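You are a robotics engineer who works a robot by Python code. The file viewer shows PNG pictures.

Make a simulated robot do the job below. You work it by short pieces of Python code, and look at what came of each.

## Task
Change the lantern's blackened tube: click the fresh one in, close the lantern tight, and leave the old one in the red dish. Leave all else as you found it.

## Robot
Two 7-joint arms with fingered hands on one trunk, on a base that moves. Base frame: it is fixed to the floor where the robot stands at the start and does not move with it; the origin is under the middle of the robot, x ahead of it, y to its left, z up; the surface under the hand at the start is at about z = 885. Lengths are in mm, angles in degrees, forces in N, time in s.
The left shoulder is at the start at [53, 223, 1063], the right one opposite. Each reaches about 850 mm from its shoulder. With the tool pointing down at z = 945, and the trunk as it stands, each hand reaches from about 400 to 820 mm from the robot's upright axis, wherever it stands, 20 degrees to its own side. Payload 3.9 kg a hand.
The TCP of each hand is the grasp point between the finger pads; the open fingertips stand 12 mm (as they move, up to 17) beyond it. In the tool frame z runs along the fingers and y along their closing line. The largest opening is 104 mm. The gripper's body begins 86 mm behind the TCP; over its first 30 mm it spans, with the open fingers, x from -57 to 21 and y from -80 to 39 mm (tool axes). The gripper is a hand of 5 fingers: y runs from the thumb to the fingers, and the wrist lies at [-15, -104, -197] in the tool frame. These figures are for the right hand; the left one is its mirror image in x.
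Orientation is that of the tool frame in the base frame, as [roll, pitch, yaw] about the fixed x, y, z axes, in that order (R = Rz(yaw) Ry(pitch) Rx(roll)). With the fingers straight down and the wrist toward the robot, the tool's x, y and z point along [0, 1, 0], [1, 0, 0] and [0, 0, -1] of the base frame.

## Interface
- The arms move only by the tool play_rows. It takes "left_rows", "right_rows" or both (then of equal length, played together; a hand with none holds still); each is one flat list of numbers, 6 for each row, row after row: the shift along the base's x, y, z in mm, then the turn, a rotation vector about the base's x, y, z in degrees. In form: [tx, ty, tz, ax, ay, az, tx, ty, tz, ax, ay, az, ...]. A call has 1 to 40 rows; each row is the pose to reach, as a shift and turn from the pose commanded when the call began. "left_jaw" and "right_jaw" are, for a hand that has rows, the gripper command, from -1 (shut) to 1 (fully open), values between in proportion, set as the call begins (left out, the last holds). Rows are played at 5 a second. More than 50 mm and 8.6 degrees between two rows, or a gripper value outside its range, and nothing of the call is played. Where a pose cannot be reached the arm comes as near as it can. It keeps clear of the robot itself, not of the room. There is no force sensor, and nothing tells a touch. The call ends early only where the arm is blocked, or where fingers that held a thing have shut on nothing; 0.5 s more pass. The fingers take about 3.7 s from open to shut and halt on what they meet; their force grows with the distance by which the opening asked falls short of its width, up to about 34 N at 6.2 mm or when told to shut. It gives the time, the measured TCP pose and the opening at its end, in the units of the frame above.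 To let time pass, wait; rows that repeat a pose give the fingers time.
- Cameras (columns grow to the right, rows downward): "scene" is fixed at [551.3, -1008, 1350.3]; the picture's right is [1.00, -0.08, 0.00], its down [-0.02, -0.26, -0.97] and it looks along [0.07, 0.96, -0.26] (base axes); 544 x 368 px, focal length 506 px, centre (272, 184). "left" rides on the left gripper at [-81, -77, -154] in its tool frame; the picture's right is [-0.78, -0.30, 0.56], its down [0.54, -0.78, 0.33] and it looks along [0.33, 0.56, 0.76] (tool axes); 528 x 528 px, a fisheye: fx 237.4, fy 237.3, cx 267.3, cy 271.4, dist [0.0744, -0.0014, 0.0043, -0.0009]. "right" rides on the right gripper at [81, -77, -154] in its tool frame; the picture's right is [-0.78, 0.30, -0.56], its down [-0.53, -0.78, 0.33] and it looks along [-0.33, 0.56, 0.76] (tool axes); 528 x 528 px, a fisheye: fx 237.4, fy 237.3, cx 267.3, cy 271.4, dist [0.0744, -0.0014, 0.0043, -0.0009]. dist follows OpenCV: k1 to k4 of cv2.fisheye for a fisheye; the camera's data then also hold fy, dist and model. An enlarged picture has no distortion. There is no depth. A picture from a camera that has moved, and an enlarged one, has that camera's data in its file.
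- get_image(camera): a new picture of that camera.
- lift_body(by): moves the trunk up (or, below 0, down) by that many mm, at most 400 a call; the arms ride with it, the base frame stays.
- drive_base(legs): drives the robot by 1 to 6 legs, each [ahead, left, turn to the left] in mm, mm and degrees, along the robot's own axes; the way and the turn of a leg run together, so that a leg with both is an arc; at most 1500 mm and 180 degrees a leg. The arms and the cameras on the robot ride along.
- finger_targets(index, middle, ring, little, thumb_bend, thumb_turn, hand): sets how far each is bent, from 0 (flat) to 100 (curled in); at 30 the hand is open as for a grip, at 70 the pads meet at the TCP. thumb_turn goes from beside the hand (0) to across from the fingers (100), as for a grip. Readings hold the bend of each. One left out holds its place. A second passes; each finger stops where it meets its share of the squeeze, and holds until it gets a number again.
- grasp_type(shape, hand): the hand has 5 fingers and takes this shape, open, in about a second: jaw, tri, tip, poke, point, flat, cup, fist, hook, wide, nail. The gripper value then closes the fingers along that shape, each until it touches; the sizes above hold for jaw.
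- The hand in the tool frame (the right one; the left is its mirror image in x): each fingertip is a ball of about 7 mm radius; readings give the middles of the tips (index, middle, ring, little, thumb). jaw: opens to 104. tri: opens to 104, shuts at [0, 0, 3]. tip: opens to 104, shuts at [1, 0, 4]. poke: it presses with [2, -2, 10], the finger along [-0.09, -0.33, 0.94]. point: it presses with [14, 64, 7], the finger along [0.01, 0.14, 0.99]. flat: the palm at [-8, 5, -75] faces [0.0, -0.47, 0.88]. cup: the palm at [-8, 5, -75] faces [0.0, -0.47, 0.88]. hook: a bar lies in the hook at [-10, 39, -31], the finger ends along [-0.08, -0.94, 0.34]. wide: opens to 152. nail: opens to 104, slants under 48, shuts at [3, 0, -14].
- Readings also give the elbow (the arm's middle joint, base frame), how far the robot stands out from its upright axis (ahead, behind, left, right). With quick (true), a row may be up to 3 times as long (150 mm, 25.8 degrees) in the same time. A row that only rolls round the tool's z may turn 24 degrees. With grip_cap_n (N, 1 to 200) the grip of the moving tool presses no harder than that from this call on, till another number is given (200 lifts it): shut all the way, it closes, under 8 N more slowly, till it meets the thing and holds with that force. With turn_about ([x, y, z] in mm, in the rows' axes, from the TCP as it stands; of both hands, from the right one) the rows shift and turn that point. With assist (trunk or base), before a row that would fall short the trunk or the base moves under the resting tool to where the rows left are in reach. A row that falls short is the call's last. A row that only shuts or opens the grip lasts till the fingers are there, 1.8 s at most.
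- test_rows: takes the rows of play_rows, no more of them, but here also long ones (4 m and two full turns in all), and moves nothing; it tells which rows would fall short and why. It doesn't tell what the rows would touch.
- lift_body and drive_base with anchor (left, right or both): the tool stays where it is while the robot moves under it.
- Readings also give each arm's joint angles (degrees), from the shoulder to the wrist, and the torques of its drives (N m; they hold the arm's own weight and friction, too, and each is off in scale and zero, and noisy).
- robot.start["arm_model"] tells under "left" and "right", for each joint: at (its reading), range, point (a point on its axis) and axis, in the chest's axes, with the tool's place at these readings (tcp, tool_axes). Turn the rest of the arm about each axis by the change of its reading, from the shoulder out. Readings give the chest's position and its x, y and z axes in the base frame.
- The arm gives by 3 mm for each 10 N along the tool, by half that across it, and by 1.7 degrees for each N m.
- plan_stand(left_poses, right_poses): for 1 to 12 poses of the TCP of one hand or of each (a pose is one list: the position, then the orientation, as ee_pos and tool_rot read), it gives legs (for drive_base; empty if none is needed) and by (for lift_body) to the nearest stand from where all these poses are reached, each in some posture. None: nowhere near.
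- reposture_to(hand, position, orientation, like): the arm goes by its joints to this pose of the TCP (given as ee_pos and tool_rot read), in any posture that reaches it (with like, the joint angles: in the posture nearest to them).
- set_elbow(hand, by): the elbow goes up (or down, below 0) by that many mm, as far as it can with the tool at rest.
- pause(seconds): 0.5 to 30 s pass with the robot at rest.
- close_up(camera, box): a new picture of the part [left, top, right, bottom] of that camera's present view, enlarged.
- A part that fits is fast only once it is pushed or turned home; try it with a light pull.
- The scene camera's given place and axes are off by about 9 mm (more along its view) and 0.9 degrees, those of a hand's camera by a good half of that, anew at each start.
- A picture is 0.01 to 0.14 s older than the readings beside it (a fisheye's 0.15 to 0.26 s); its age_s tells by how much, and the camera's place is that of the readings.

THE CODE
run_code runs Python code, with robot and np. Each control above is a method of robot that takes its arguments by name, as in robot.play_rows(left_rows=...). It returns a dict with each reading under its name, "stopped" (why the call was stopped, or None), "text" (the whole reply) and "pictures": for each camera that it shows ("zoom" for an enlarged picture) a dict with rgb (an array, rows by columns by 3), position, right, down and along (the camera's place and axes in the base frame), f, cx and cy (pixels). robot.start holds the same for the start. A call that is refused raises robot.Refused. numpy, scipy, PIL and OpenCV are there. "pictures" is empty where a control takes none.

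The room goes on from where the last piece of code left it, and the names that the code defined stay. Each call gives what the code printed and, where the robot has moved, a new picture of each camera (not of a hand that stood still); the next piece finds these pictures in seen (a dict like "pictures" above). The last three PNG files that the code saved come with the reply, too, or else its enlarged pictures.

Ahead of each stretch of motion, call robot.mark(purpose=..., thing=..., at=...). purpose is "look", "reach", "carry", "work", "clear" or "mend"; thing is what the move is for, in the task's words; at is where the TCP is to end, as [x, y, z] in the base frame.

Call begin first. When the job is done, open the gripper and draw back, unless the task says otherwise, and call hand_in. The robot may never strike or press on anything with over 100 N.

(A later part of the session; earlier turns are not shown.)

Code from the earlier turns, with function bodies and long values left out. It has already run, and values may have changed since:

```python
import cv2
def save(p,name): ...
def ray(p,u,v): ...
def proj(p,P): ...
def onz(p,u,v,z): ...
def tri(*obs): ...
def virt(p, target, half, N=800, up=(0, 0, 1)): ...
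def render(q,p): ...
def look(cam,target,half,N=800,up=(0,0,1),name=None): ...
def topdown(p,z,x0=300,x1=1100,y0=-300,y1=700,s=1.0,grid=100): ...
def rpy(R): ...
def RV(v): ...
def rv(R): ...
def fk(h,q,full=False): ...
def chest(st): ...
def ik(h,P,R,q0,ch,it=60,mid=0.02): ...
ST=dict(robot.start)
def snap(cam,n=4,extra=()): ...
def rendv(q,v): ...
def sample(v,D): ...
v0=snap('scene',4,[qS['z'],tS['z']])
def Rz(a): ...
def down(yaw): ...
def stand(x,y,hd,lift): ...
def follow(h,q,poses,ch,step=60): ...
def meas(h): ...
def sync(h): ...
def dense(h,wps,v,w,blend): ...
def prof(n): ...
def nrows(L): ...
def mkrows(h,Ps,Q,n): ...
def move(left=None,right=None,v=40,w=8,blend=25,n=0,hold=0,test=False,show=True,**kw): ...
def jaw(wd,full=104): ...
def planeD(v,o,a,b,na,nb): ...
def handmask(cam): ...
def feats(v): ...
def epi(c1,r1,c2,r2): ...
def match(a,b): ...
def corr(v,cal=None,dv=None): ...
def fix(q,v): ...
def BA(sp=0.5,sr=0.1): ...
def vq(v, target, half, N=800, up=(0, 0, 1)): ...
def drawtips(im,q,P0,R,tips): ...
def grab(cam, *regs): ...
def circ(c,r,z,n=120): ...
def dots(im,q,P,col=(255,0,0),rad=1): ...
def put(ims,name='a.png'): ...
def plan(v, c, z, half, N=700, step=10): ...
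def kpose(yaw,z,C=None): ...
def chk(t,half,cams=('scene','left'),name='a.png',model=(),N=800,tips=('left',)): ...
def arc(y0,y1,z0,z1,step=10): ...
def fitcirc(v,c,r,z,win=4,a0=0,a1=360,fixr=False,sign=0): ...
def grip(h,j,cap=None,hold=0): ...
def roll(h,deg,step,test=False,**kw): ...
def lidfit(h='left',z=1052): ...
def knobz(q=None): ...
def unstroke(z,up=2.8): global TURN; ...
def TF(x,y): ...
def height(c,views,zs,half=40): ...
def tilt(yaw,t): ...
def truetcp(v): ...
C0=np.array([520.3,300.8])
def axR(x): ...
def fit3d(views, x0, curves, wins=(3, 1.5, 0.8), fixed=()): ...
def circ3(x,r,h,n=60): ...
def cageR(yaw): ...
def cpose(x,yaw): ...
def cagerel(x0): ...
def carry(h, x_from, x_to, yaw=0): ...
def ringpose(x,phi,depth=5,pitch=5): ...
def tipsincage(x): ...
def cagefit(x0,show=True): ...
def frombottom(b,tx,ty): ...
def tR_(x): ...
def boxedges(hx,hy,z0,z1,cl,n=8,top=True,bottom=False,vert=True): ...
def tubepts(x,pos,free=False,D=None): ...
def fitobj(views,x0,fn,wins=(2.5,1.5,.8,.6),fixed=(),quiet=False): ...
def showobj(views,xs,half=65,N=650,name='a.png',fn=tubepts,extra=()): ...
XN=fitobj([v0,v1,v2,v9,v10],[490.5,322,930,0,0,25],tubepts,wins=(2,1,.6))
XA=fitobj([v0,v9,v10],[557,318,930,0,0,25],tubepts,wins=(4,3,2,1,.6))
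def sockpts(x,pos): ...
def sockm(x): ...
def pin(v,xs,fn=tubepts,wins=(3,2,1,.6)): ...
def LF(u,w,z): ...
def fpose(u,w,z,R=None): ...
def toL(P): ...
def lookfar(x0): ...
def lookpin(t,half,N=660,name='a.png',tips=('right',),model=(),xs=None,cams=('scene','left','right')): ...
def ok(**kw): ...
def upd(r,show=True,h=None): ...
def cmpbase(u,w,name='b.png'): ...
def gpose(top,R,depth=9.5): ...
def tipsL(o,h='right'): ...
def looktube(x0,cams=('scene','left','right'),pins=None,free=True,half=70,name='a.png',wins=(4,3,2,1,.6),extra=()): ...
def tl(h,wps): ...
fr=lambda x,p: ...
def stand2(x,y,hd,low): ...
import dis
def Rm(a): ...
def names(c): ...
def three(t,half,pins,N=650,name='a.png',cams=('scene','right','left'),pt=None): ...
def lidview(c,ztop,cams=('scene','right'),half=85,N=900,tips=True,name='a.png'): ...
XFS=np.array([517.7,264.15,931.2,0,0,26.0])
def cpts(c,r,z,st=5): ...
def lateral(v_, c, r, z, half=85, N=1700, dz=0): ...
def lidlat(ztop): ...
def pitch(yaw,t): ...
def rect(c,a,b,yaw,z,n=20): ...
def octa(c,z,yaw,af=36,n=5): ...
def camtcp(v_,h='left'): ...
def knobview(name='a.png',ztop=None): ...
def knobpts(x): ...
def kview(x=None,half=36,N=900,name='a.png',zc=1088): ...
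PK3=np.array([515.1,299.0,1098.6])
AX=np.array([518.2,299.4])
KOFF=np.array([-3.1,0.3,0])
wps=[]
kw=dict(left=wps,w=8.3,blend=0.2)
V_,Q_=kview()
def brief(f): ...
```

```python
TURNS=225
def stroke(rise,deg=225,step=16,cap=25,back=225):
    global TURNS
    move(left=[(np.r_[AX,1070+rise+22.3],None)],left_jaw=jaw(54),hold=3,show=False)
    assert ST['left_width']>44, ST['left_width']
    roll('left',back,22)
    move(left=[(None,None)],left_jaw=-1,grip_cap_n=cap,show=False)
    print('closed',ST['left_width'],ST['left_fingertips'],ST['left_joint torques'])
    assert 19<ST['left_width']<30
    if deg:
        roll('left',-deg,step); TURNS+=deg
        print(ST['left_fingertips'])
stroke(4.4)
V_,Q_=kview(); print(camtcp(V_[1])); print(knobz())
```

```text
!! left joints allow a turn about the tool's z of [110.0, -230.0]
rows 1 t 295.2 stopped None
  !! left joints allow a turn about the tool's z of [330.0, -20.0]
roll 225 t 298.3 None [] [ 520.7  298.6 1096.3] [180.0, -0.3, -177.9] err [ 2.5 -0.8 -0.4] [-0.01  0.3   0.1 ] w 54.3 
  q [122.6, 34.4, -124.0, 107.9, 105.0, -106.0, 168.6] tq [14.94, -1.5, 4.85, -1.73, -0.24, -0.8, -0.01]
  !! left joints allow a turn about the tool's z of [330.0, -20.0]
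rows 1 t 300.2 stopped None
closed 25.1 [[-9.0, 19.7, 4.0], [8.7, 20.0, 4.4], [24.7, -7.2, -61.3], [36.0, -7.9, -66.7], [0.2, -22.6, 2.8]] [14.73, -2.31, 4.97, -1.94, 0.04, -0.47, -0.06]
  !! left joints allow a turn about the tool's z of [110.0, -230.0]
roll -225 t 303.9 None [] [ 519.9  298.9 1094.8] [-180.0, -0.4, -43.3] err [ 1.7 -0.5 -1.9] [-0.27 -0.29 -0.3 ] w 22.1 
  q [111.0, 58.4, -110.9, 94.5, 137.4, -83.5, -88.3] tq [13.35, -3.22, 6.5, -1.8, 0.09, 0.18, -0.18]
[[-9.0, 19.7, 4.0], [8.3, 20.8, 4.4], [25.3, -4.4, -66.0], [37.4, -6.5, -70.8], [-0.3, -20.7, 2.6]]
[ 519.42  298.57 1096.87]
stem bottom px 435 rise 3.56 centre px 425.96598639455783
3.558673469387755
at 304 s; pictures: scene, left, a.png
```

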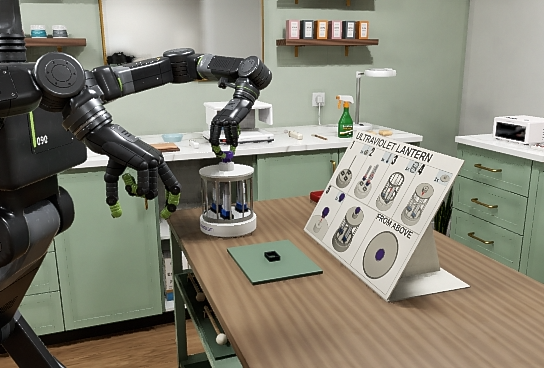

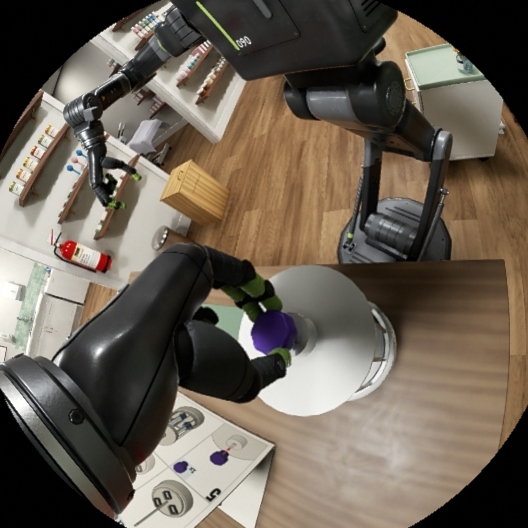

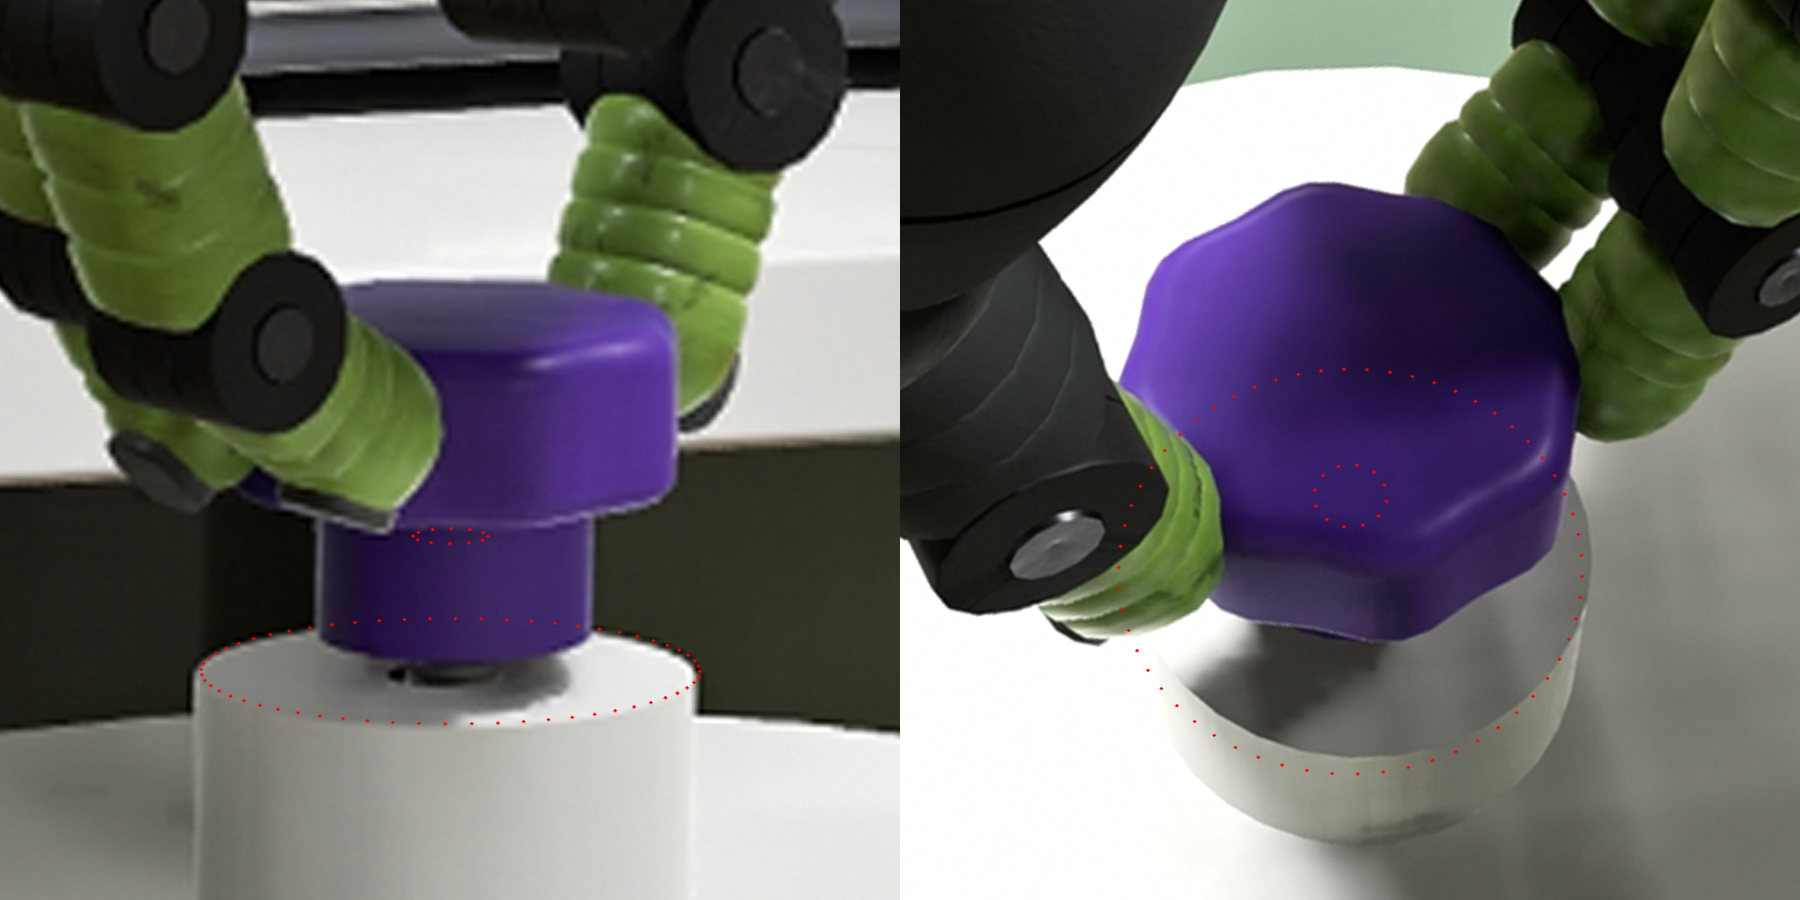

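```python
rise=3.56
for k in range(3):
    stroke(rise)
    r2=knobz()
    assert 0.45<rise-r2<1.15, (rise,r2)
    rise=r2
V_,Q_=kview()
def cmplantern(name='b.png'):
    vs=grab('scene',(LF(0,0,940),85),(LF(0,0,1050),85)); oo=[]
    for v_ in (vs,v0):
        q=vq(v_,LF(0,0,990),115,1200); im=q['rgb'].copy()
        for x_ in (XN,XA,XFS): dots(im,q,rect(x_[:2],8,14,26,953.2,5),(255,0,0),1)
        dots(im,q,cpts(C0,70.9,1052),(255,0,0),1); oo.append(im[:,150:1050])
    put(oo,name)
cmplantern()
```

```text
!! left joints allow a turn about the tool's z of [110.0, -230.0]
rows 1 t 305.8 stopped None
  !! left joints allow a turn about the tool's z of [330.0, -20.0]
roll 225 t 308.8 None [] [ 521.2  299.5 1096.4] [179.9, 0.0, -177.9] err [3.   0.1  0.54] [0.1 0.  0.1] w 54.0 
  q [124.0, 33.8, -125.8, 108.0, 105.6, -104.8, 168.2] tq [13.87, -2.53, 4.53, -2.18, -0.23, -0.86, -0.04]
  !! left joints allow a turn about the tool's z of [330.0, -20.0]
rows 1 t 310.8 stopped None
closed 25.7 [[-9.2, 18.4, 3.8], [8.2, 20.1, 3.4], [25.2, -7.1, -63.4], [36.0, -8.2, -66.9], [-1.7, -22.2, 2.5]] [14.41, -2.64, 4.9, -2.09, -0.13, -0.73, -0.05]
  !! left joints allow a turn about the tool's z of [110.0, -230.0]
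roll -225 t 314.5 None [] [ 518.5  300.5 1095.6] [-180.0, -0.4, -43.1] err [ 0.3   1.1  -0.26] [-0.27 -0.29 -0.1 ] w 21.8 
  q [111.1, 58.4, -111.3, 94.5, 137.6, -83.3, -88.5] tq [13.47, -3.1, 6.68, -1.69, 0.16, 0.83, -0.24]
[[-10.0, 17.9, 4.6], [8.2, 20.1, 3.4], [25.1, -4.6, -65.5], [37.1, -6.2, -71.5], [-0.3, -22.1, 3.0]]
stem bottom px 441 rise 2.87 centre px 425.5
  !! left joints allow a turn about the tool's z of [110.0, -230.0]
rows 1 t 316.5 stopped None
  !! left joints allow a turn about the tool's z of [330.0, -20.0]
roll 225 t 319.5 None [] [ 521.1  299.4 1095.1] [-180.0, -0.1, -178.1] err [ 2.9   0.   -0.07] [-0.   0.1 -0.1] w 54.3 
  q [123.2, 34.2, -124.7, 108.1, 105.0, -105.5, 168.4] tq [14.16, -2.68, 5.02, -2.19, -0.09, -0.8, -0.09]
  !! left joints allow a turn about the tool's z of [330.0, -20.0]
rows 1 t 321.5 stopped None
closed 26.3 [[-8.9, 19.4, 3.9], [9.2, 20.7, 3.0], [25.5, -7.5, -61.4], [35.5, -8.3, -67.9], [0.3, -22.2, 2.7]] [14.56, -2.48, 4.87, -1.94, 0.01, -0.7, -0.06]
  !! left joints allow a turn about the tool's z of [110.0, -240.0]
roll -225 t 325.1 None [] [ 519.2  301.1 1095.2] [179.9, -0.2, -43.2] err [1.   1.7  0.03] [-0.21 -0.08 -0.2 ] w 24.0 
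  q [110.7, 58.5, -110.8, 94.5, 137.5, -83.5, -88.3] tq [13.25, -4.11, 6.86, -1.87, 0.57, 1.13, -0.31]
[[-8.2, 18.4, 3.6], [9.5, 20.7, 4.5], [24.9, -4.1, -65.1], [37.4, -5.0, -70.3], [-1.6, -20.5, 2.4]]
stem bottom px 447 rise 2.18 centre px 429.3550724637681
  !! left joints allow a turn about the tool's z of [110.0, -240.0]
rows 1 t 327.0 stopped None
  !! left joints allow a turn about the tool's z of [330.0, -20.0]
roll 225 t 330.0 None [] [ 521.6  299.3 1093.5] [179.8, 0.0, -177.9] err [ 3.4  -0.1  -0.98] [0.2  0.01 0.1 ] w 54.0 
  q [122.5, 34.4, -124.2, 107.9, 104.6, -105.8, 168.6] tq [14.09, -2.7, 4.68, -2.1, -0.25, -0.64, -0.06]
  !! left joints allow a turn about the tool's z of [330.0, -20.0]
rows 1 t 332.5 stopped None
closed 23.1 [[-9.5, 18.0, 3.4], [8.3, 19.7, 4.4], [25.0, -6.7, -64.4], [37.4, -5.5, -70.6], [-0.9, -22.6, 3.4]] [13.75, -1.83, 4.54, -0.86, 0.43, -0.56, -0.13]
  !! left joints allow a turn about the tool's z of [110.0, -240.0]
roll -225 t 336.1 None [] [ 519.5  300.  1093.3] [179.6, 0.2, -42.9] err [ 1.3   0.6  -1.18] [-0.16  0.42  0.1 ] w 21.8 
  q [109.7, 58.6, -109.8, 94.6, 137.1, -83.7, -87.6] tq [13.26, -3.87, 6.78, -1.1, 0.85, 0.56, -0.15]
[[-9.5, 18.0, 3.4], [8.3, 19.7, 4.4], [24.7, -4.9, -64.6], [37.4, -5.5, -70.6], [-0.9, -22.6, 3.4]]
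stem bottom px 453 rise 1.49 centre px 424.31081081081084
at 336 s; pictures: scene, a.png, b.png
```

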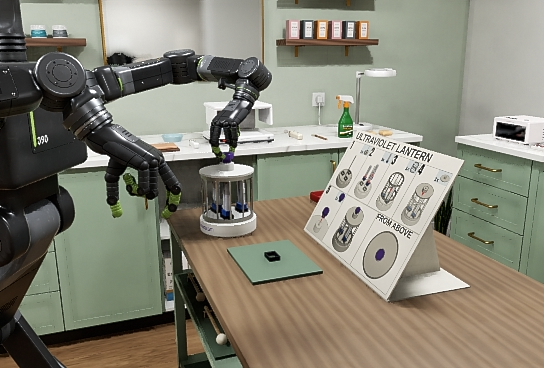

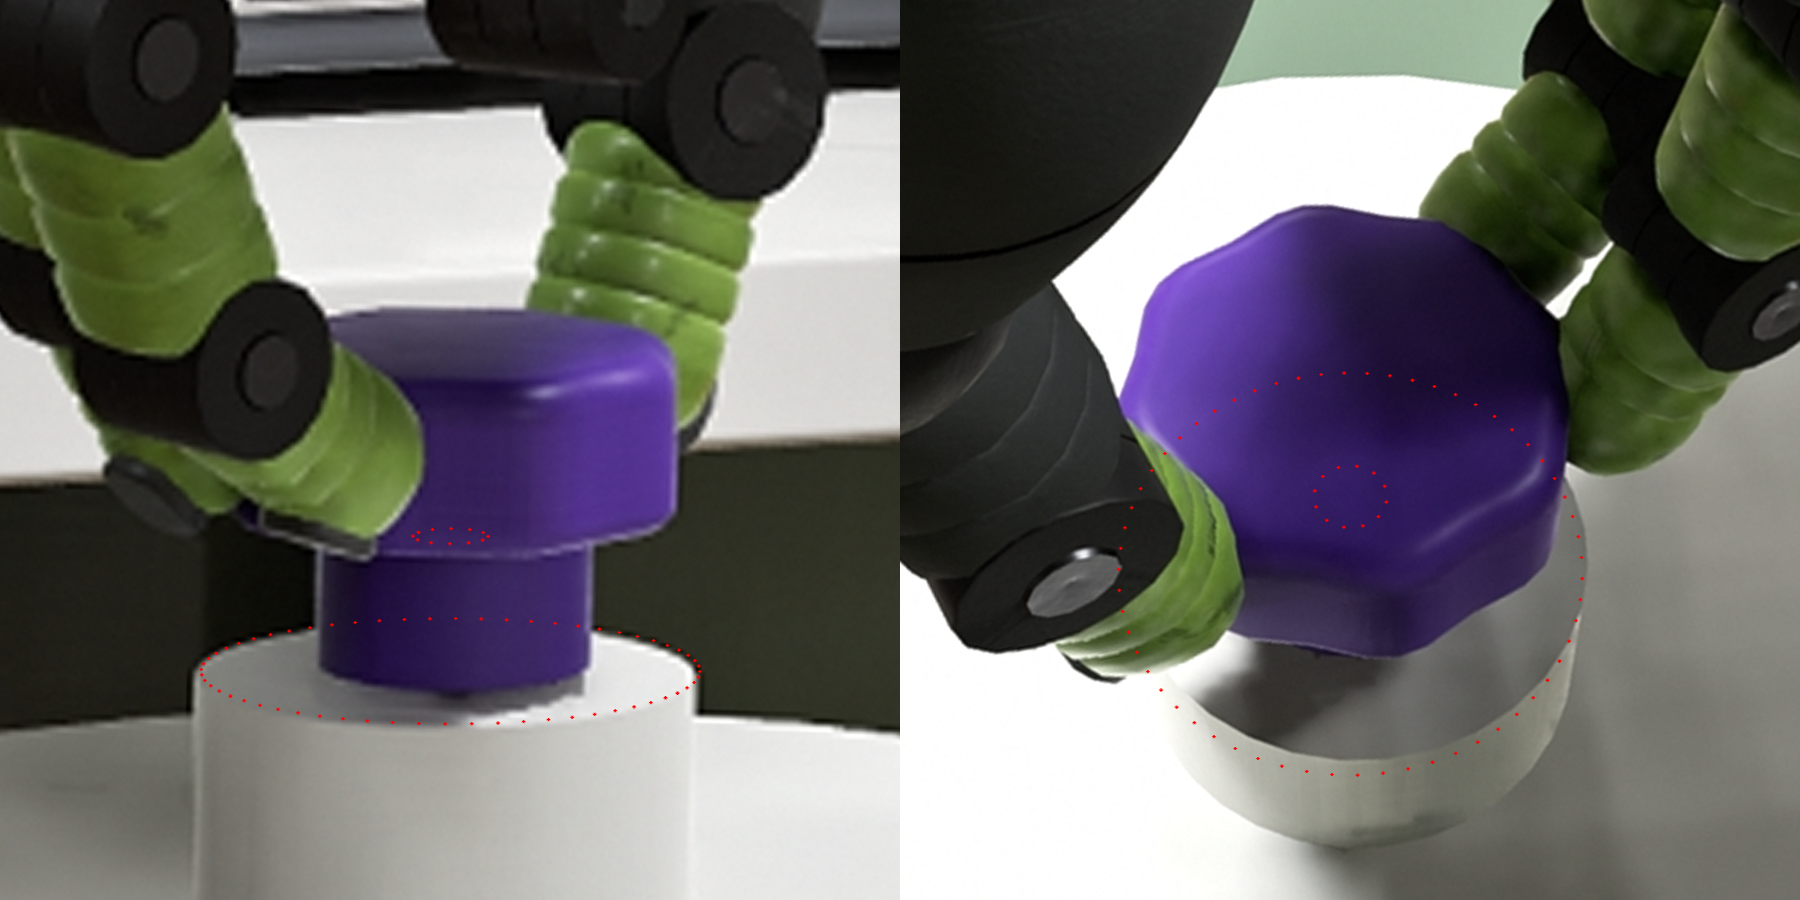

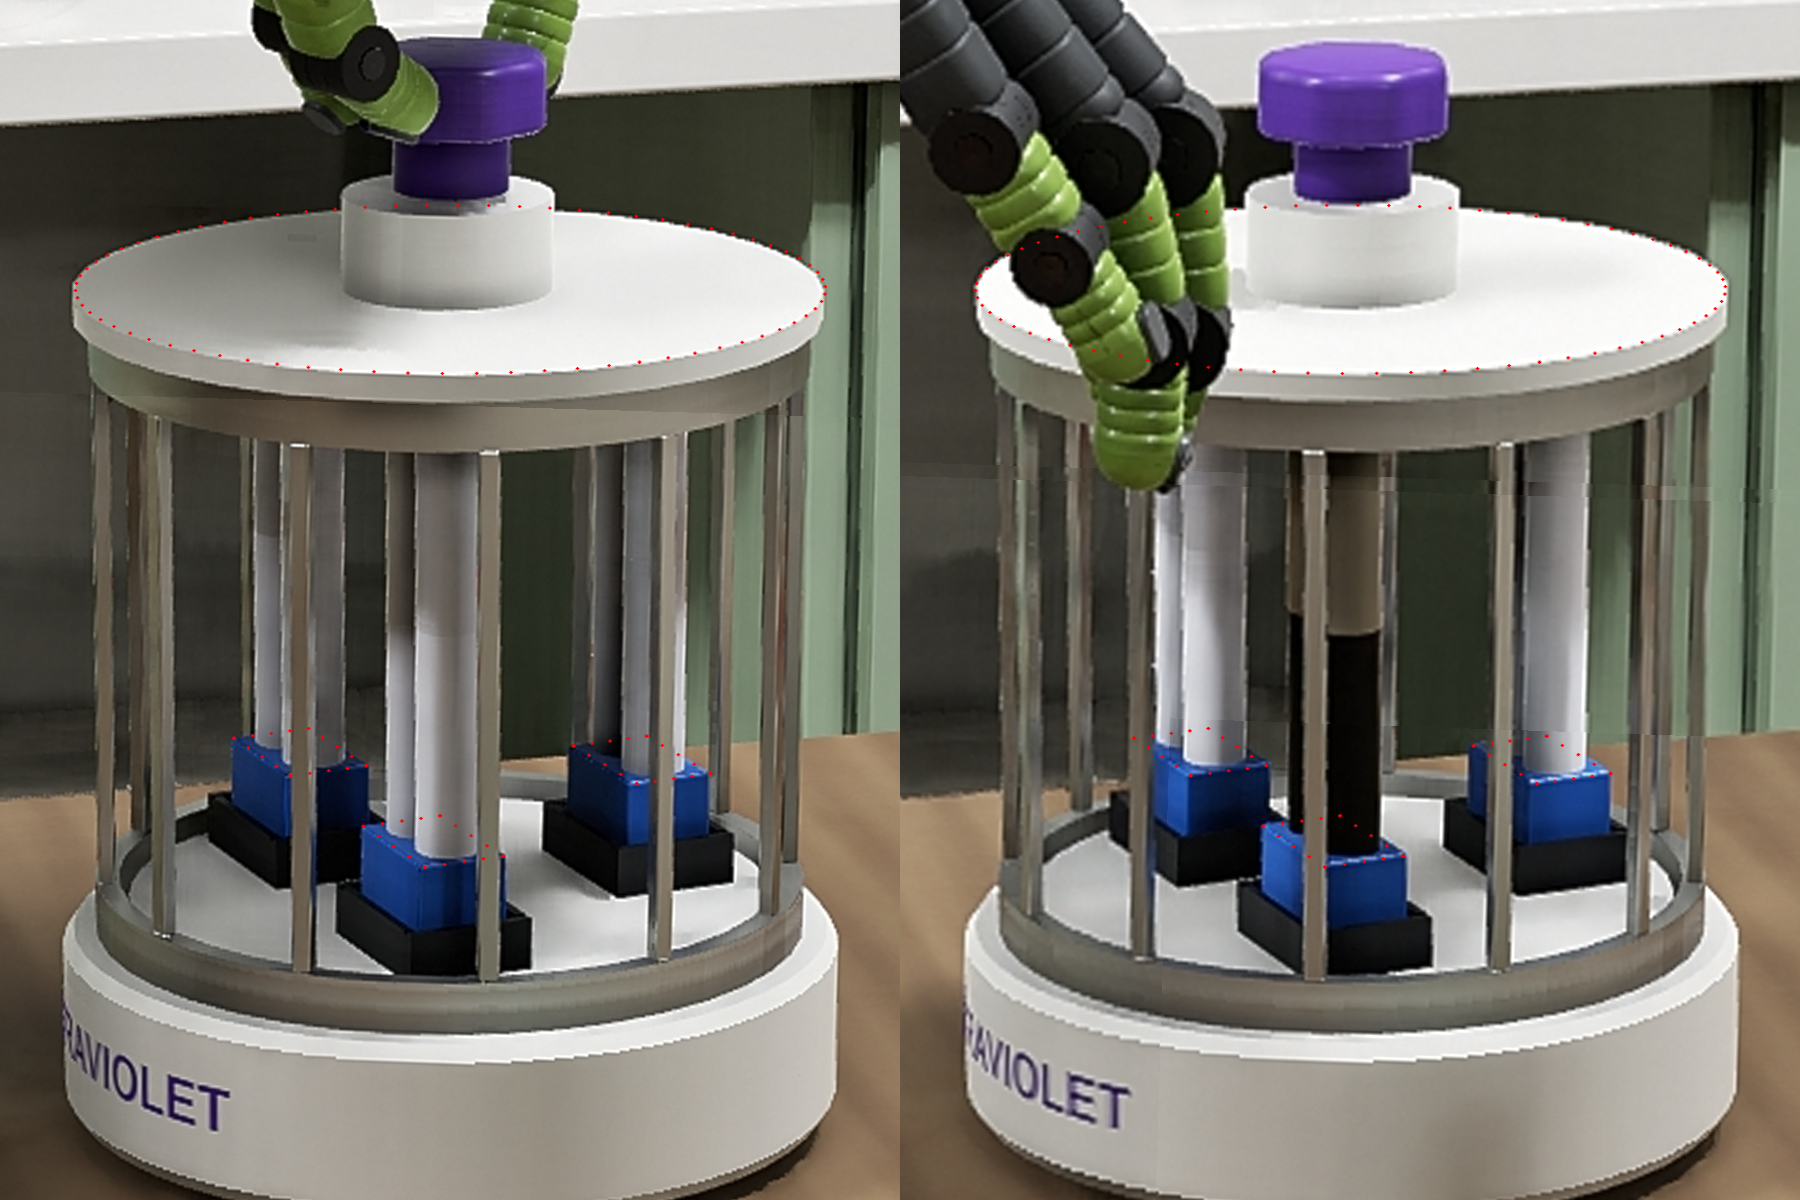

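```python
print('v0'); z0=knobz(vq(v0,[520,301,1075],45,800))
AX=np.array([518.7,299.0])
stroke(1.2,deg=0)
roll('left',-225,12); TURNS+=225
print(ST['left_fingertips'])
V_,Q_=kview(); knobz(); cmplantern()
```

```text
v0
stem bottom px 456 rise 1.15 centre px 405.0
  !! left joints allow a turn about the tool's z of [110.0, -240.0]
rows 1 t 337.9 stopped None
  !! left joints allow a turn about the tool's z of [330.0, -20.0]
roll 225 t 340.9 None [] [ 519.9  297.8 1094.3] [179.9, -0.3, -177.8] err [ 1.2 -1.2  0.8] [0.09 0.3  0.2 ] w 53.5 
  q [121.6, 34.6, -122.8, 107.9, 104.5, -106.8, 169.1] tq [15.18, -2.39, 5.12, -2.13, -0.07, -0.83, -0.01]
  !! left joints allow a turn about the tool's z of [330.0, -20.0]
rows 1 t 342.9 stopped None
closed 27.0 [[-8.5, 21.9, 3.5], [8.8, 21.2, 4.1], [23.9, -7.1, -61.4], [35.3, -8.6, -67.1], [0.3, -21.0, 1.1]] [15.0, -2.69, 5.33, -2.34, -0.13, -0.47, -0.05]
  !! left joints allow a turn about the tool's z of [110.0, -230.0]
roll -225 t 347.5 None [] [ 520.6  300.2 1093. ] [179.9, -0.5, -42.8] err [ 1.9  1.2 -0.5] [-0.41 -0.3   0.2 ] w 24.0 
  q [112.4, 58.0, -113.5, 94.2, 138.5, -82.4, -89.2] tq [13.44, -3.92, 6.87, -2.9, -0.06, 0.97, -0.3]
[[-9.5, 19.9, 4.2], [9.8, 19.2, 4.3], [25.0, -3.5, -66.4], [37.1, -6.1, -70.7], [-0.8, -21.2, 2.6]]
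stem bottom px 460 rise 0.69 centre px 436.5
at 347 s; pictures: scene, a.png, b.png
```

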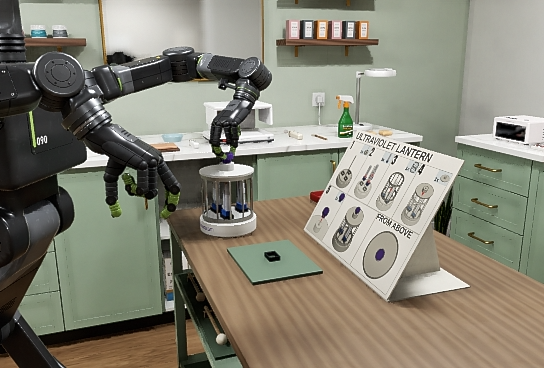

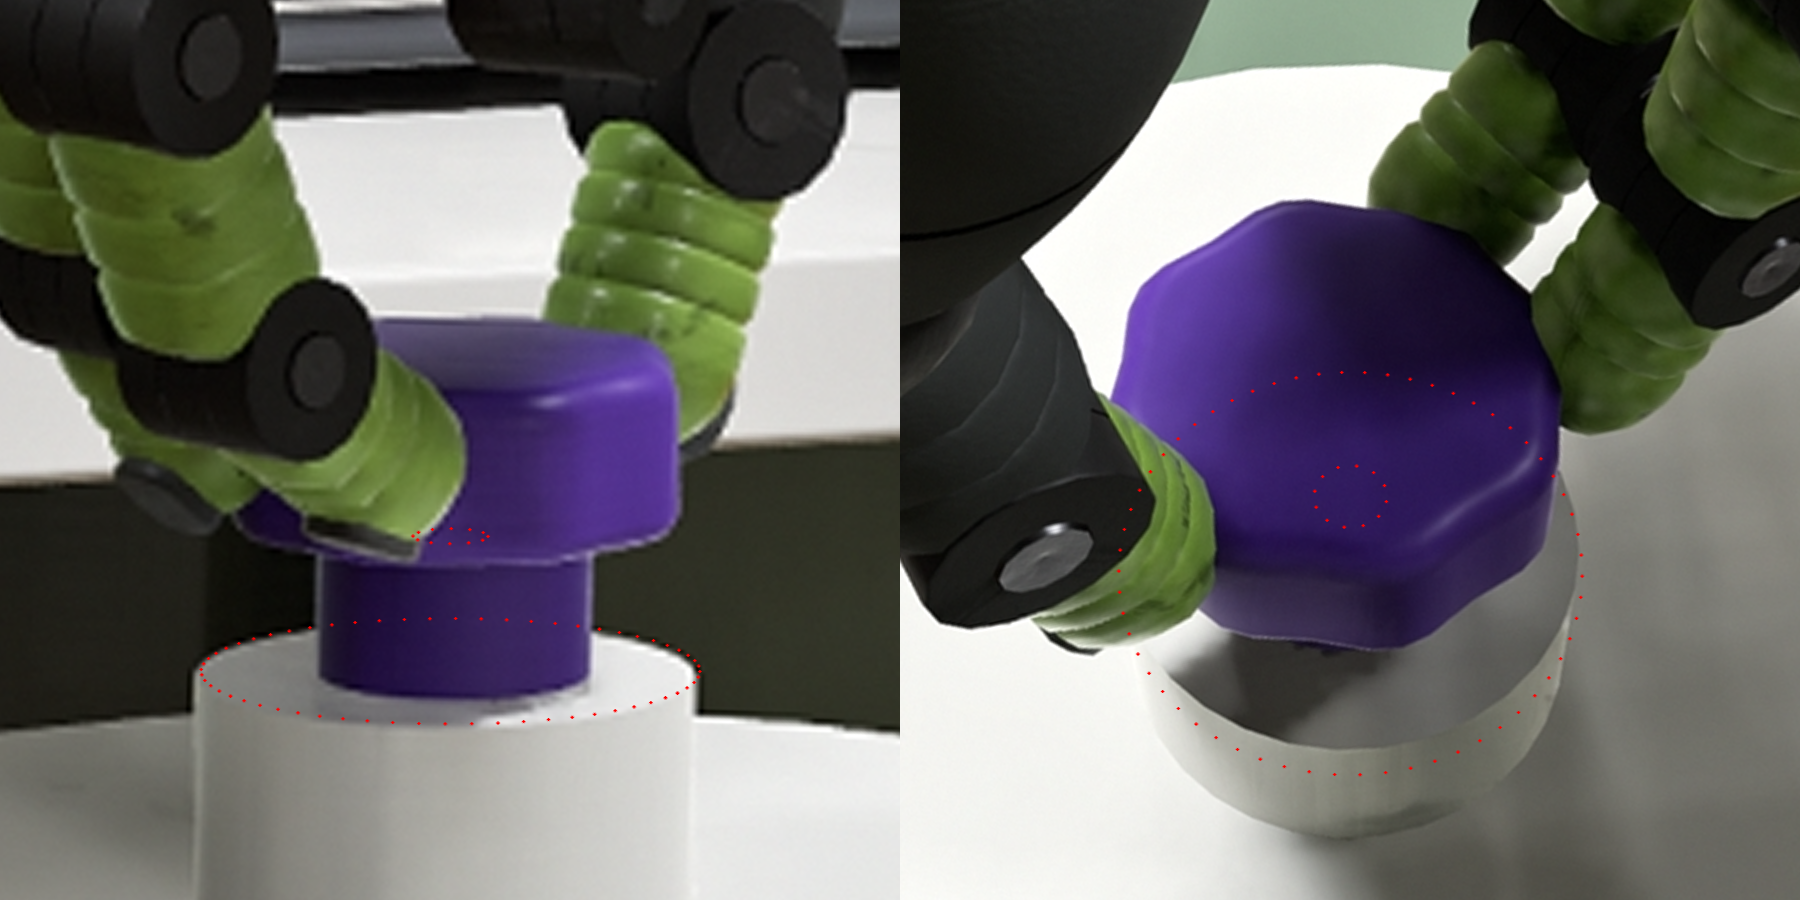

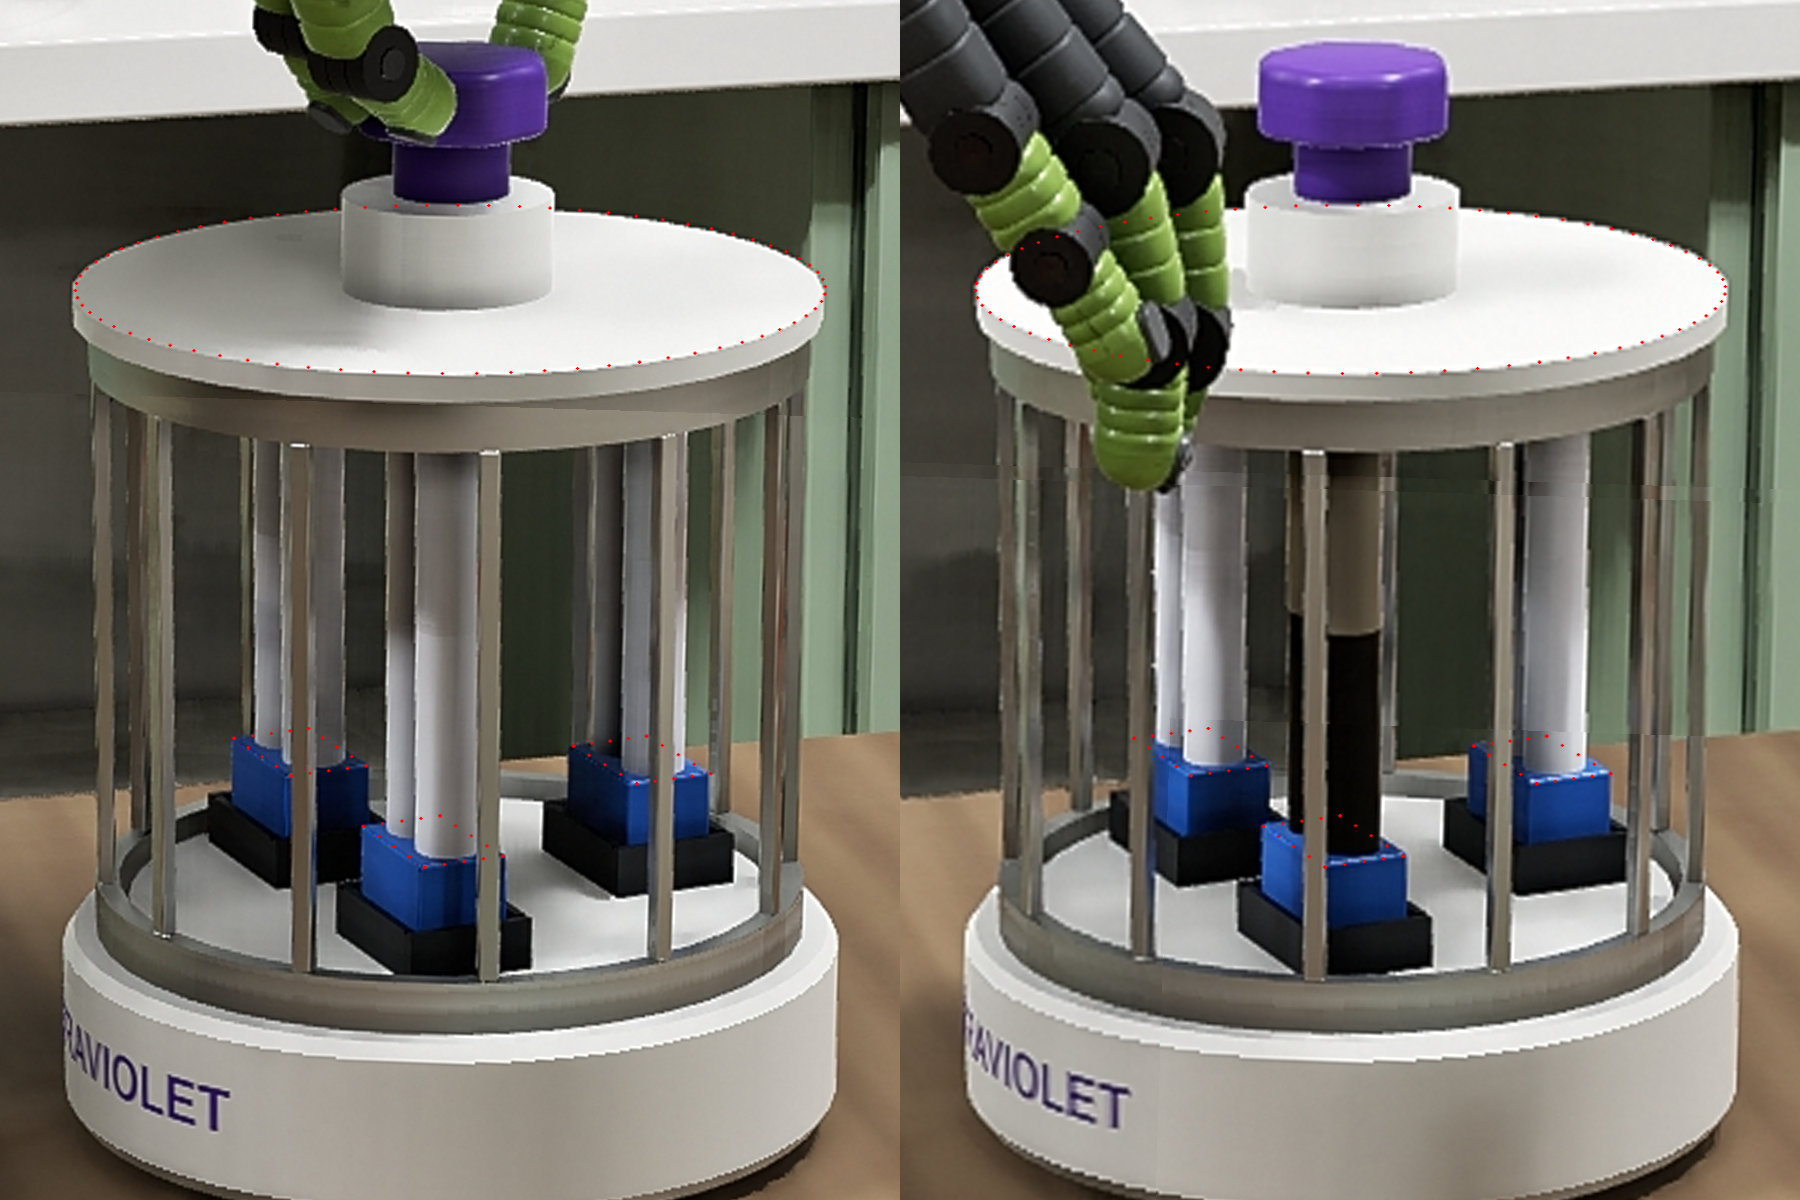

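```python
from scipy.optimize import least_squares as lsq
def knobyaw(z=1094.2,save_=None):
    vl=grab('left',(LF(0,0,1090),36)); N=600; half=30
    im=plan(vl,C0,z,half,N,step=1000); im=im if isinstance(im,np.ndarray) else im['rgb']
    f=im.astype(float); m=((f[...,2]-f[...,1]>22)&(f[...,2]>1.5*f[...,1])).astype(np.uint8)
    m=cv2.morphologyEx(m,cv2.MORPH_CLOSE,np.ones((9,9),np.uint8))
    cs,_=cv2.findContours(m,cv2.RETR_EXTERNAL,cv2.CHAIN_APPROX_NONE); c=max(cs,key=len)[:,0,:].astype(float)
    XY=np.c_[-(c[:,1]-N/2),-(c[:,0]-N/2)]*2*half/N
    d=np.array(C0[:2])-corr(vl)[0][:2]; a0=np.arctan2(d[1],d[0])
    th=(np.arctan2(XY[:,1],XY[:,0])-a0+np.pi)%(2*np.pi)-np.pi
    sel=(th>np.radians(-80))&(th<np.radians(72)); P=XY[sel]
    def res(p):
        D=P-p[:2]; t=np.arctan2(D[:,1],D[:,0]); return np.hypot(*D.T)-p[2]-p[3]*np.cos(8*t)-p[4]*np.sin(8*t)
    s=lsq(lambda p:np.r_[res(p),30*(p[2]-17.6)],[0,0,17.6,0,0],loss='soft_l1',f_scale=0.2).x
    flat=(np.degrees(np.arctan2(s[4],s[3]))/8+22.5)
    rel=(flat-ST['left_tool_rot'][2]+22.5)%45-22.5
    print('knob centre',s[:2].round(2),'amp %.2f flat %.1f  in hand %.1f'%(np.hypot(s[3],s[4]),flat%45,rel))
    return rel,im
rel0,im0=knobyaw()
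AX=np.array([518.4,299.4])
stroke(0.2,deg=0,cap=34)
rel1,im1=knobyaw(); ims_=[im0,im1]
for k in range(4):
    roll('left',-45,9); TURNS+=45
    rel,im=knobyaw(); ims_.append(im); knobz(); print(ST['left_fingertips'])
    if abs(rel-rel1)>4: break
put([cv2.resize(i_,(400,400)) for i_ in ims_]); cmplantern()
```

```text
knob centre [ 2.81 -3.03] amp 0.50 flat 43.9  in hand -3.3
  !! left joints allow a turn about the tool's z of [110.0, -230.0]
rows 1 t 348.7 stopped None
  !! left joints allow a turn about the tool's z of [330.0, -20.0]
roll 225 t 351.7 None [] [ 522.2  298.6 1091.9] [180.0, -0.1, -178.0] err [ 3.8 -0.8 -0.6] [-0.   0.1 -0. ] w 54.0 
  q [123.3, 33.7, -125.4, 107.8, 105.3, -104.9, 168.4] tq [13.98, -2.59, 4.96, -2.28, -0.08, -0.84, -0.03]
  !! left joints allow a turn about the tool's z of [330.0, -20.0]
rows 1 t 353.7 stopped None
closed 25.5 [[-9.5, 18.8, 4.3], [9.2, 21.0, 3.5], [24.3, -7.4, -61.0], [36.3, -7.0, -67.4], [-0.7, -20.9, 1.7]] [14.5, -2.46, 4.93, -1.41, 0.14, -0.43, -0.08]
knob centre [-1.68 -2.76] amp 0.45 flat 3.4  in hand 1.4
  !! left joints allow a turn about the tool's z of [290.0, -60.0]
roll -45 t 355.6 None [] [ 521.   297.3 1092.8] [179.9, 0.0, 136.8] err [ 2.6 -2.1  0.3] [ 0.07 -0.07 -0.2 ] w 22.6 
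  q [127.3, 42.8, -125.2, 125.9, 81.6, -95.4, 136.8] tq [10.8, -3.19, 3.84, -1.18, 0.15, -1.0, -0.21]
knob centre [-0.29 -3.07] amp 0.48 flat 11.9  in hand 10.1
stem bottom px 424 rise 4.82 centre px 454.0
[[-8.2, 17.8, 3.6], [7.2, 21.3, 3.3], [26.3, -4.9, -65.2], [36.9, -5.3, -70.3], [-0.7, -20.9, 1.7]]
at 356 s; pictures: scene, left, a.png, b.png
```

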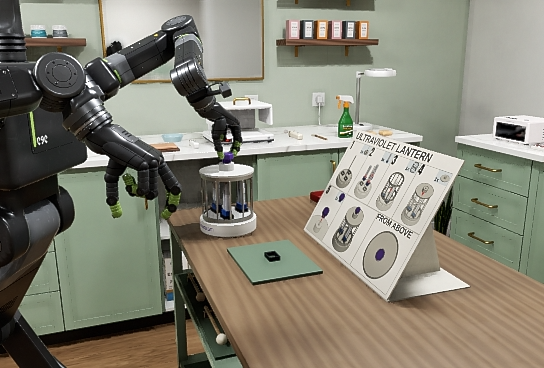

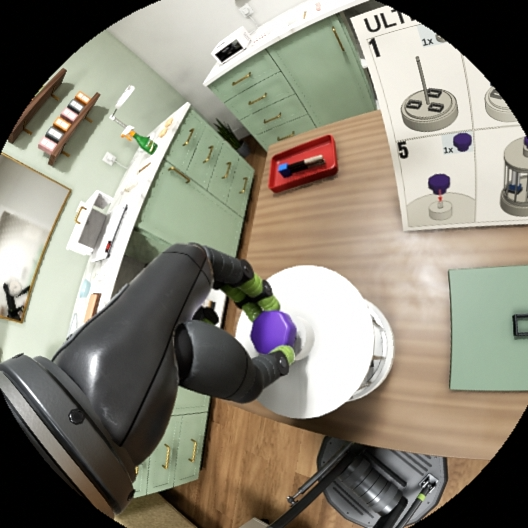

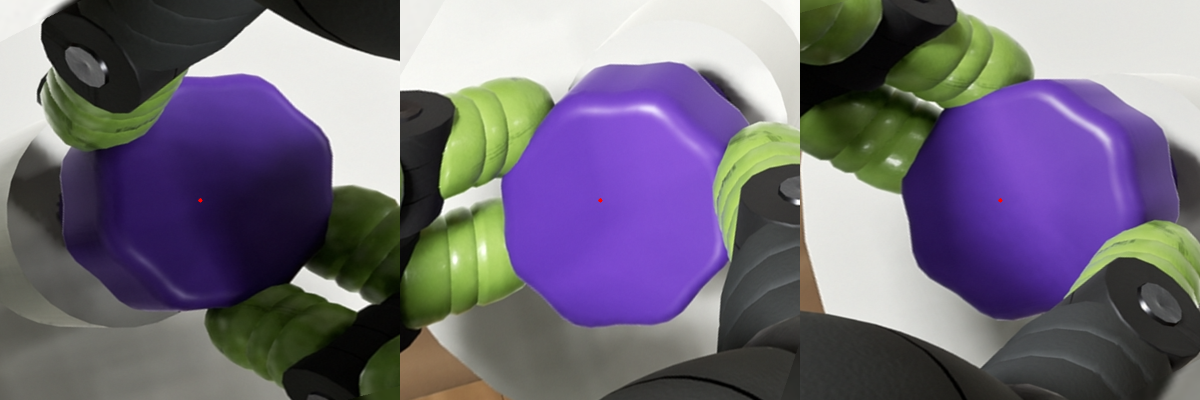

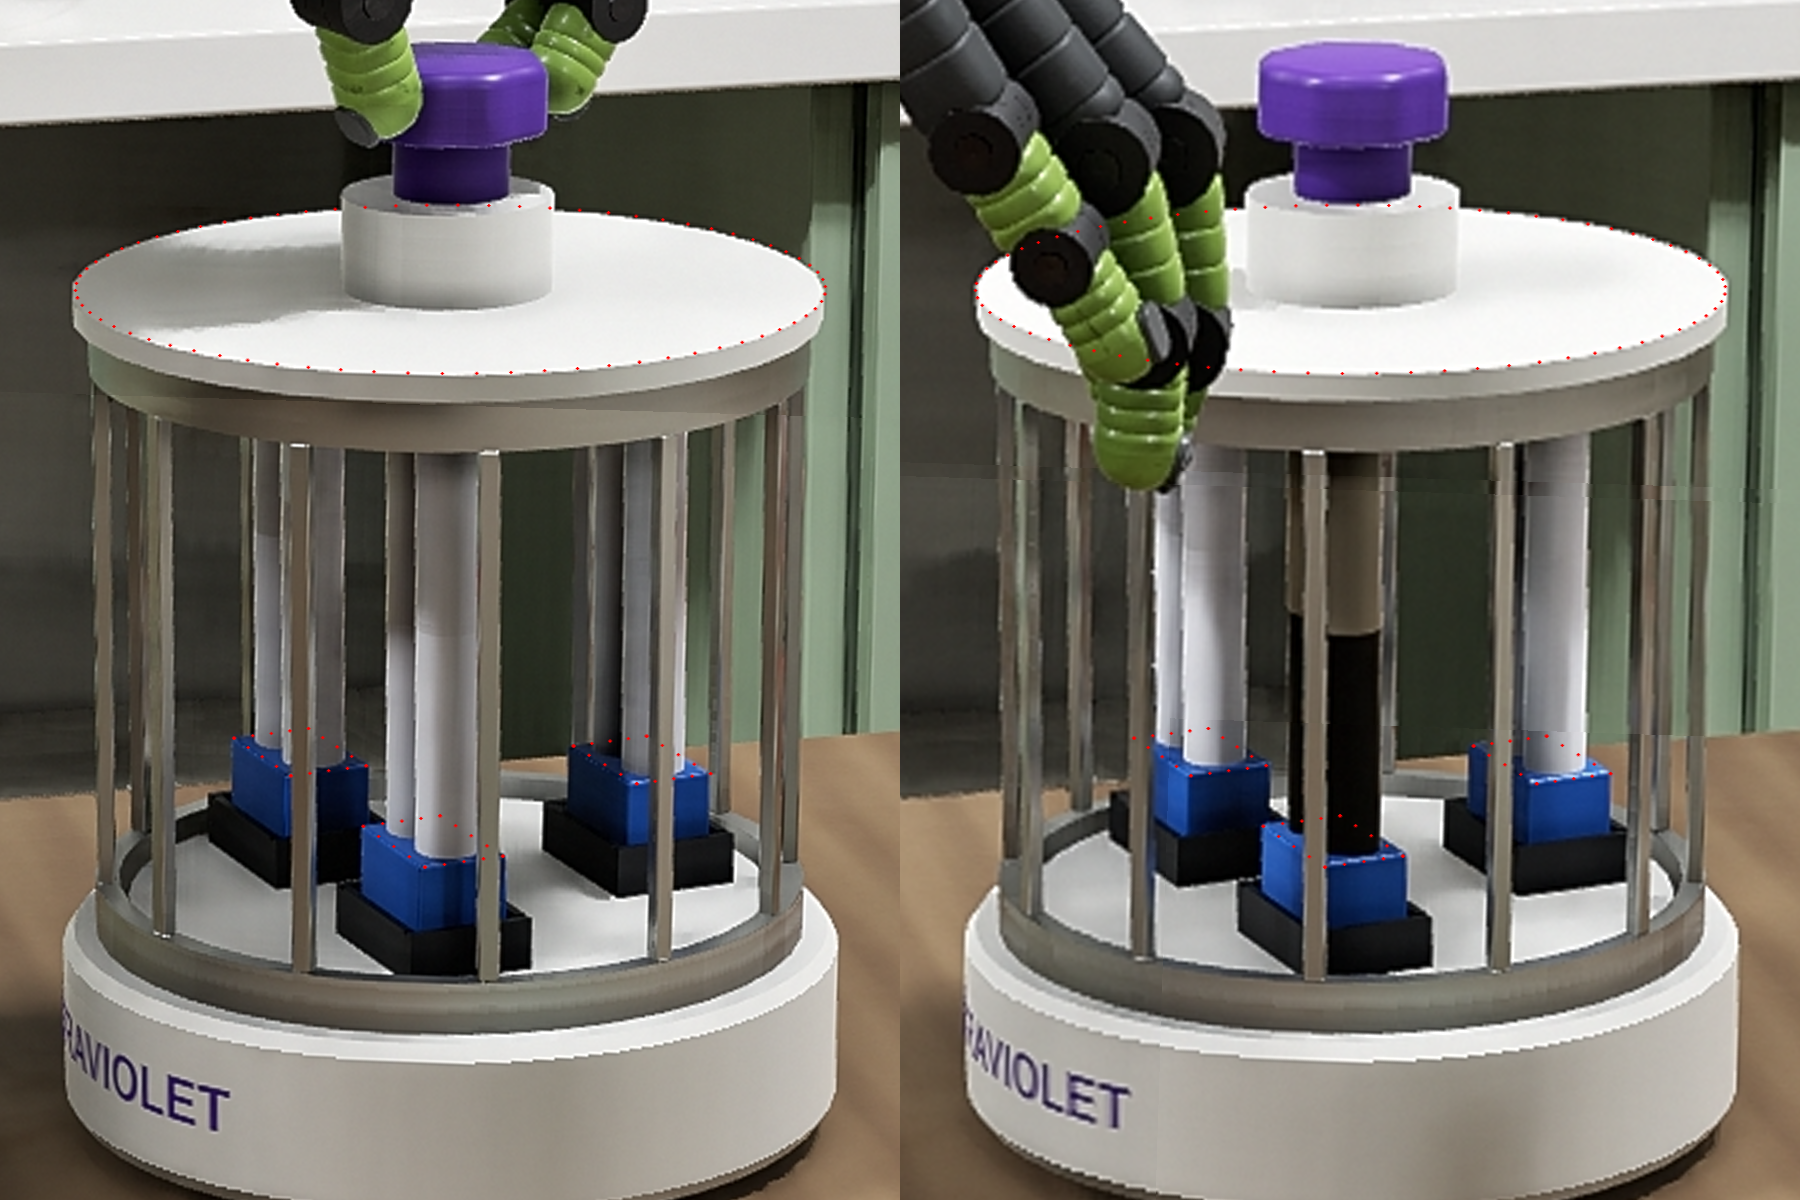

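```python
ims_=[]; prev=rel
for k in range(2):
    roll('left',-15,5); TURNS+=15
    rel,im=knobyaw(); ims_.append(im); print(ST['left_fingertips'])
    lag=(rel-prev+15)%45-15; print('lag',lag); prev=rel
    if lag>11: break
put([cv2.resize(i_,(400,400)) for i_ in ims_]); cmplantern()
```

```text
!! left joints allow a turn about the tool's z of [270.0, -80.0]
roll -15 t 356.9 None [] [ 520.9  296.9 1092.6] [180.0, 0.2, 122.2] err [ 2.5 -2.5  0.1] [-0.17 -0.11  0.2 ] w 22.7 
  q [129.3, 47.6, -126.5, 130.5, 74.4, -89.7, 124.4] tq [12.23, -2.55, 3.82, -1.32, -0.46, -1.36, -0.25]
knob centre [-0.39 -0.39] amp 0.44 flat 28.1  in hand -4.1
[[-8.6, 18.1, 3.8], [8.5, 20.8, 4.4], [26.3, -4.9, -65.2], [36.9, -5.3, -70.3], [0.6, -20.9, 2.0]]
lag -14.174469570687535
  !! left joints allow a turn about the tool's z of [260.0, -90.0]
roll -15 t 358.2 None [] [ 521.2  297.7 1093.3] [179.9, 0.0, 107.0] err [ 2.8 -1.7  0.8] [ 0.03 -0.1  -0.  ] w 22.2 
  q [128.9, 54.9, -125.0, 133.8, 68.1, -84.5, 109.0] tq [11.3, -4.16, 4.53, -1.27, -0.53, -0.75, -0.22]
knob centre [-1.45 -1.64] amp 0.34 flat 17.5  in hand 0.5
[[-8.6, 19.0, 3.7], [8.5, 19.8, 4.0], [26.3, -4.9, -65.2], [36.9, -5.3, -70.3], [-1.4, -22.0, 2.4]]
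lag 4.565486797673415
at 358 s; pictures: scene, left, a.png, b.png
```

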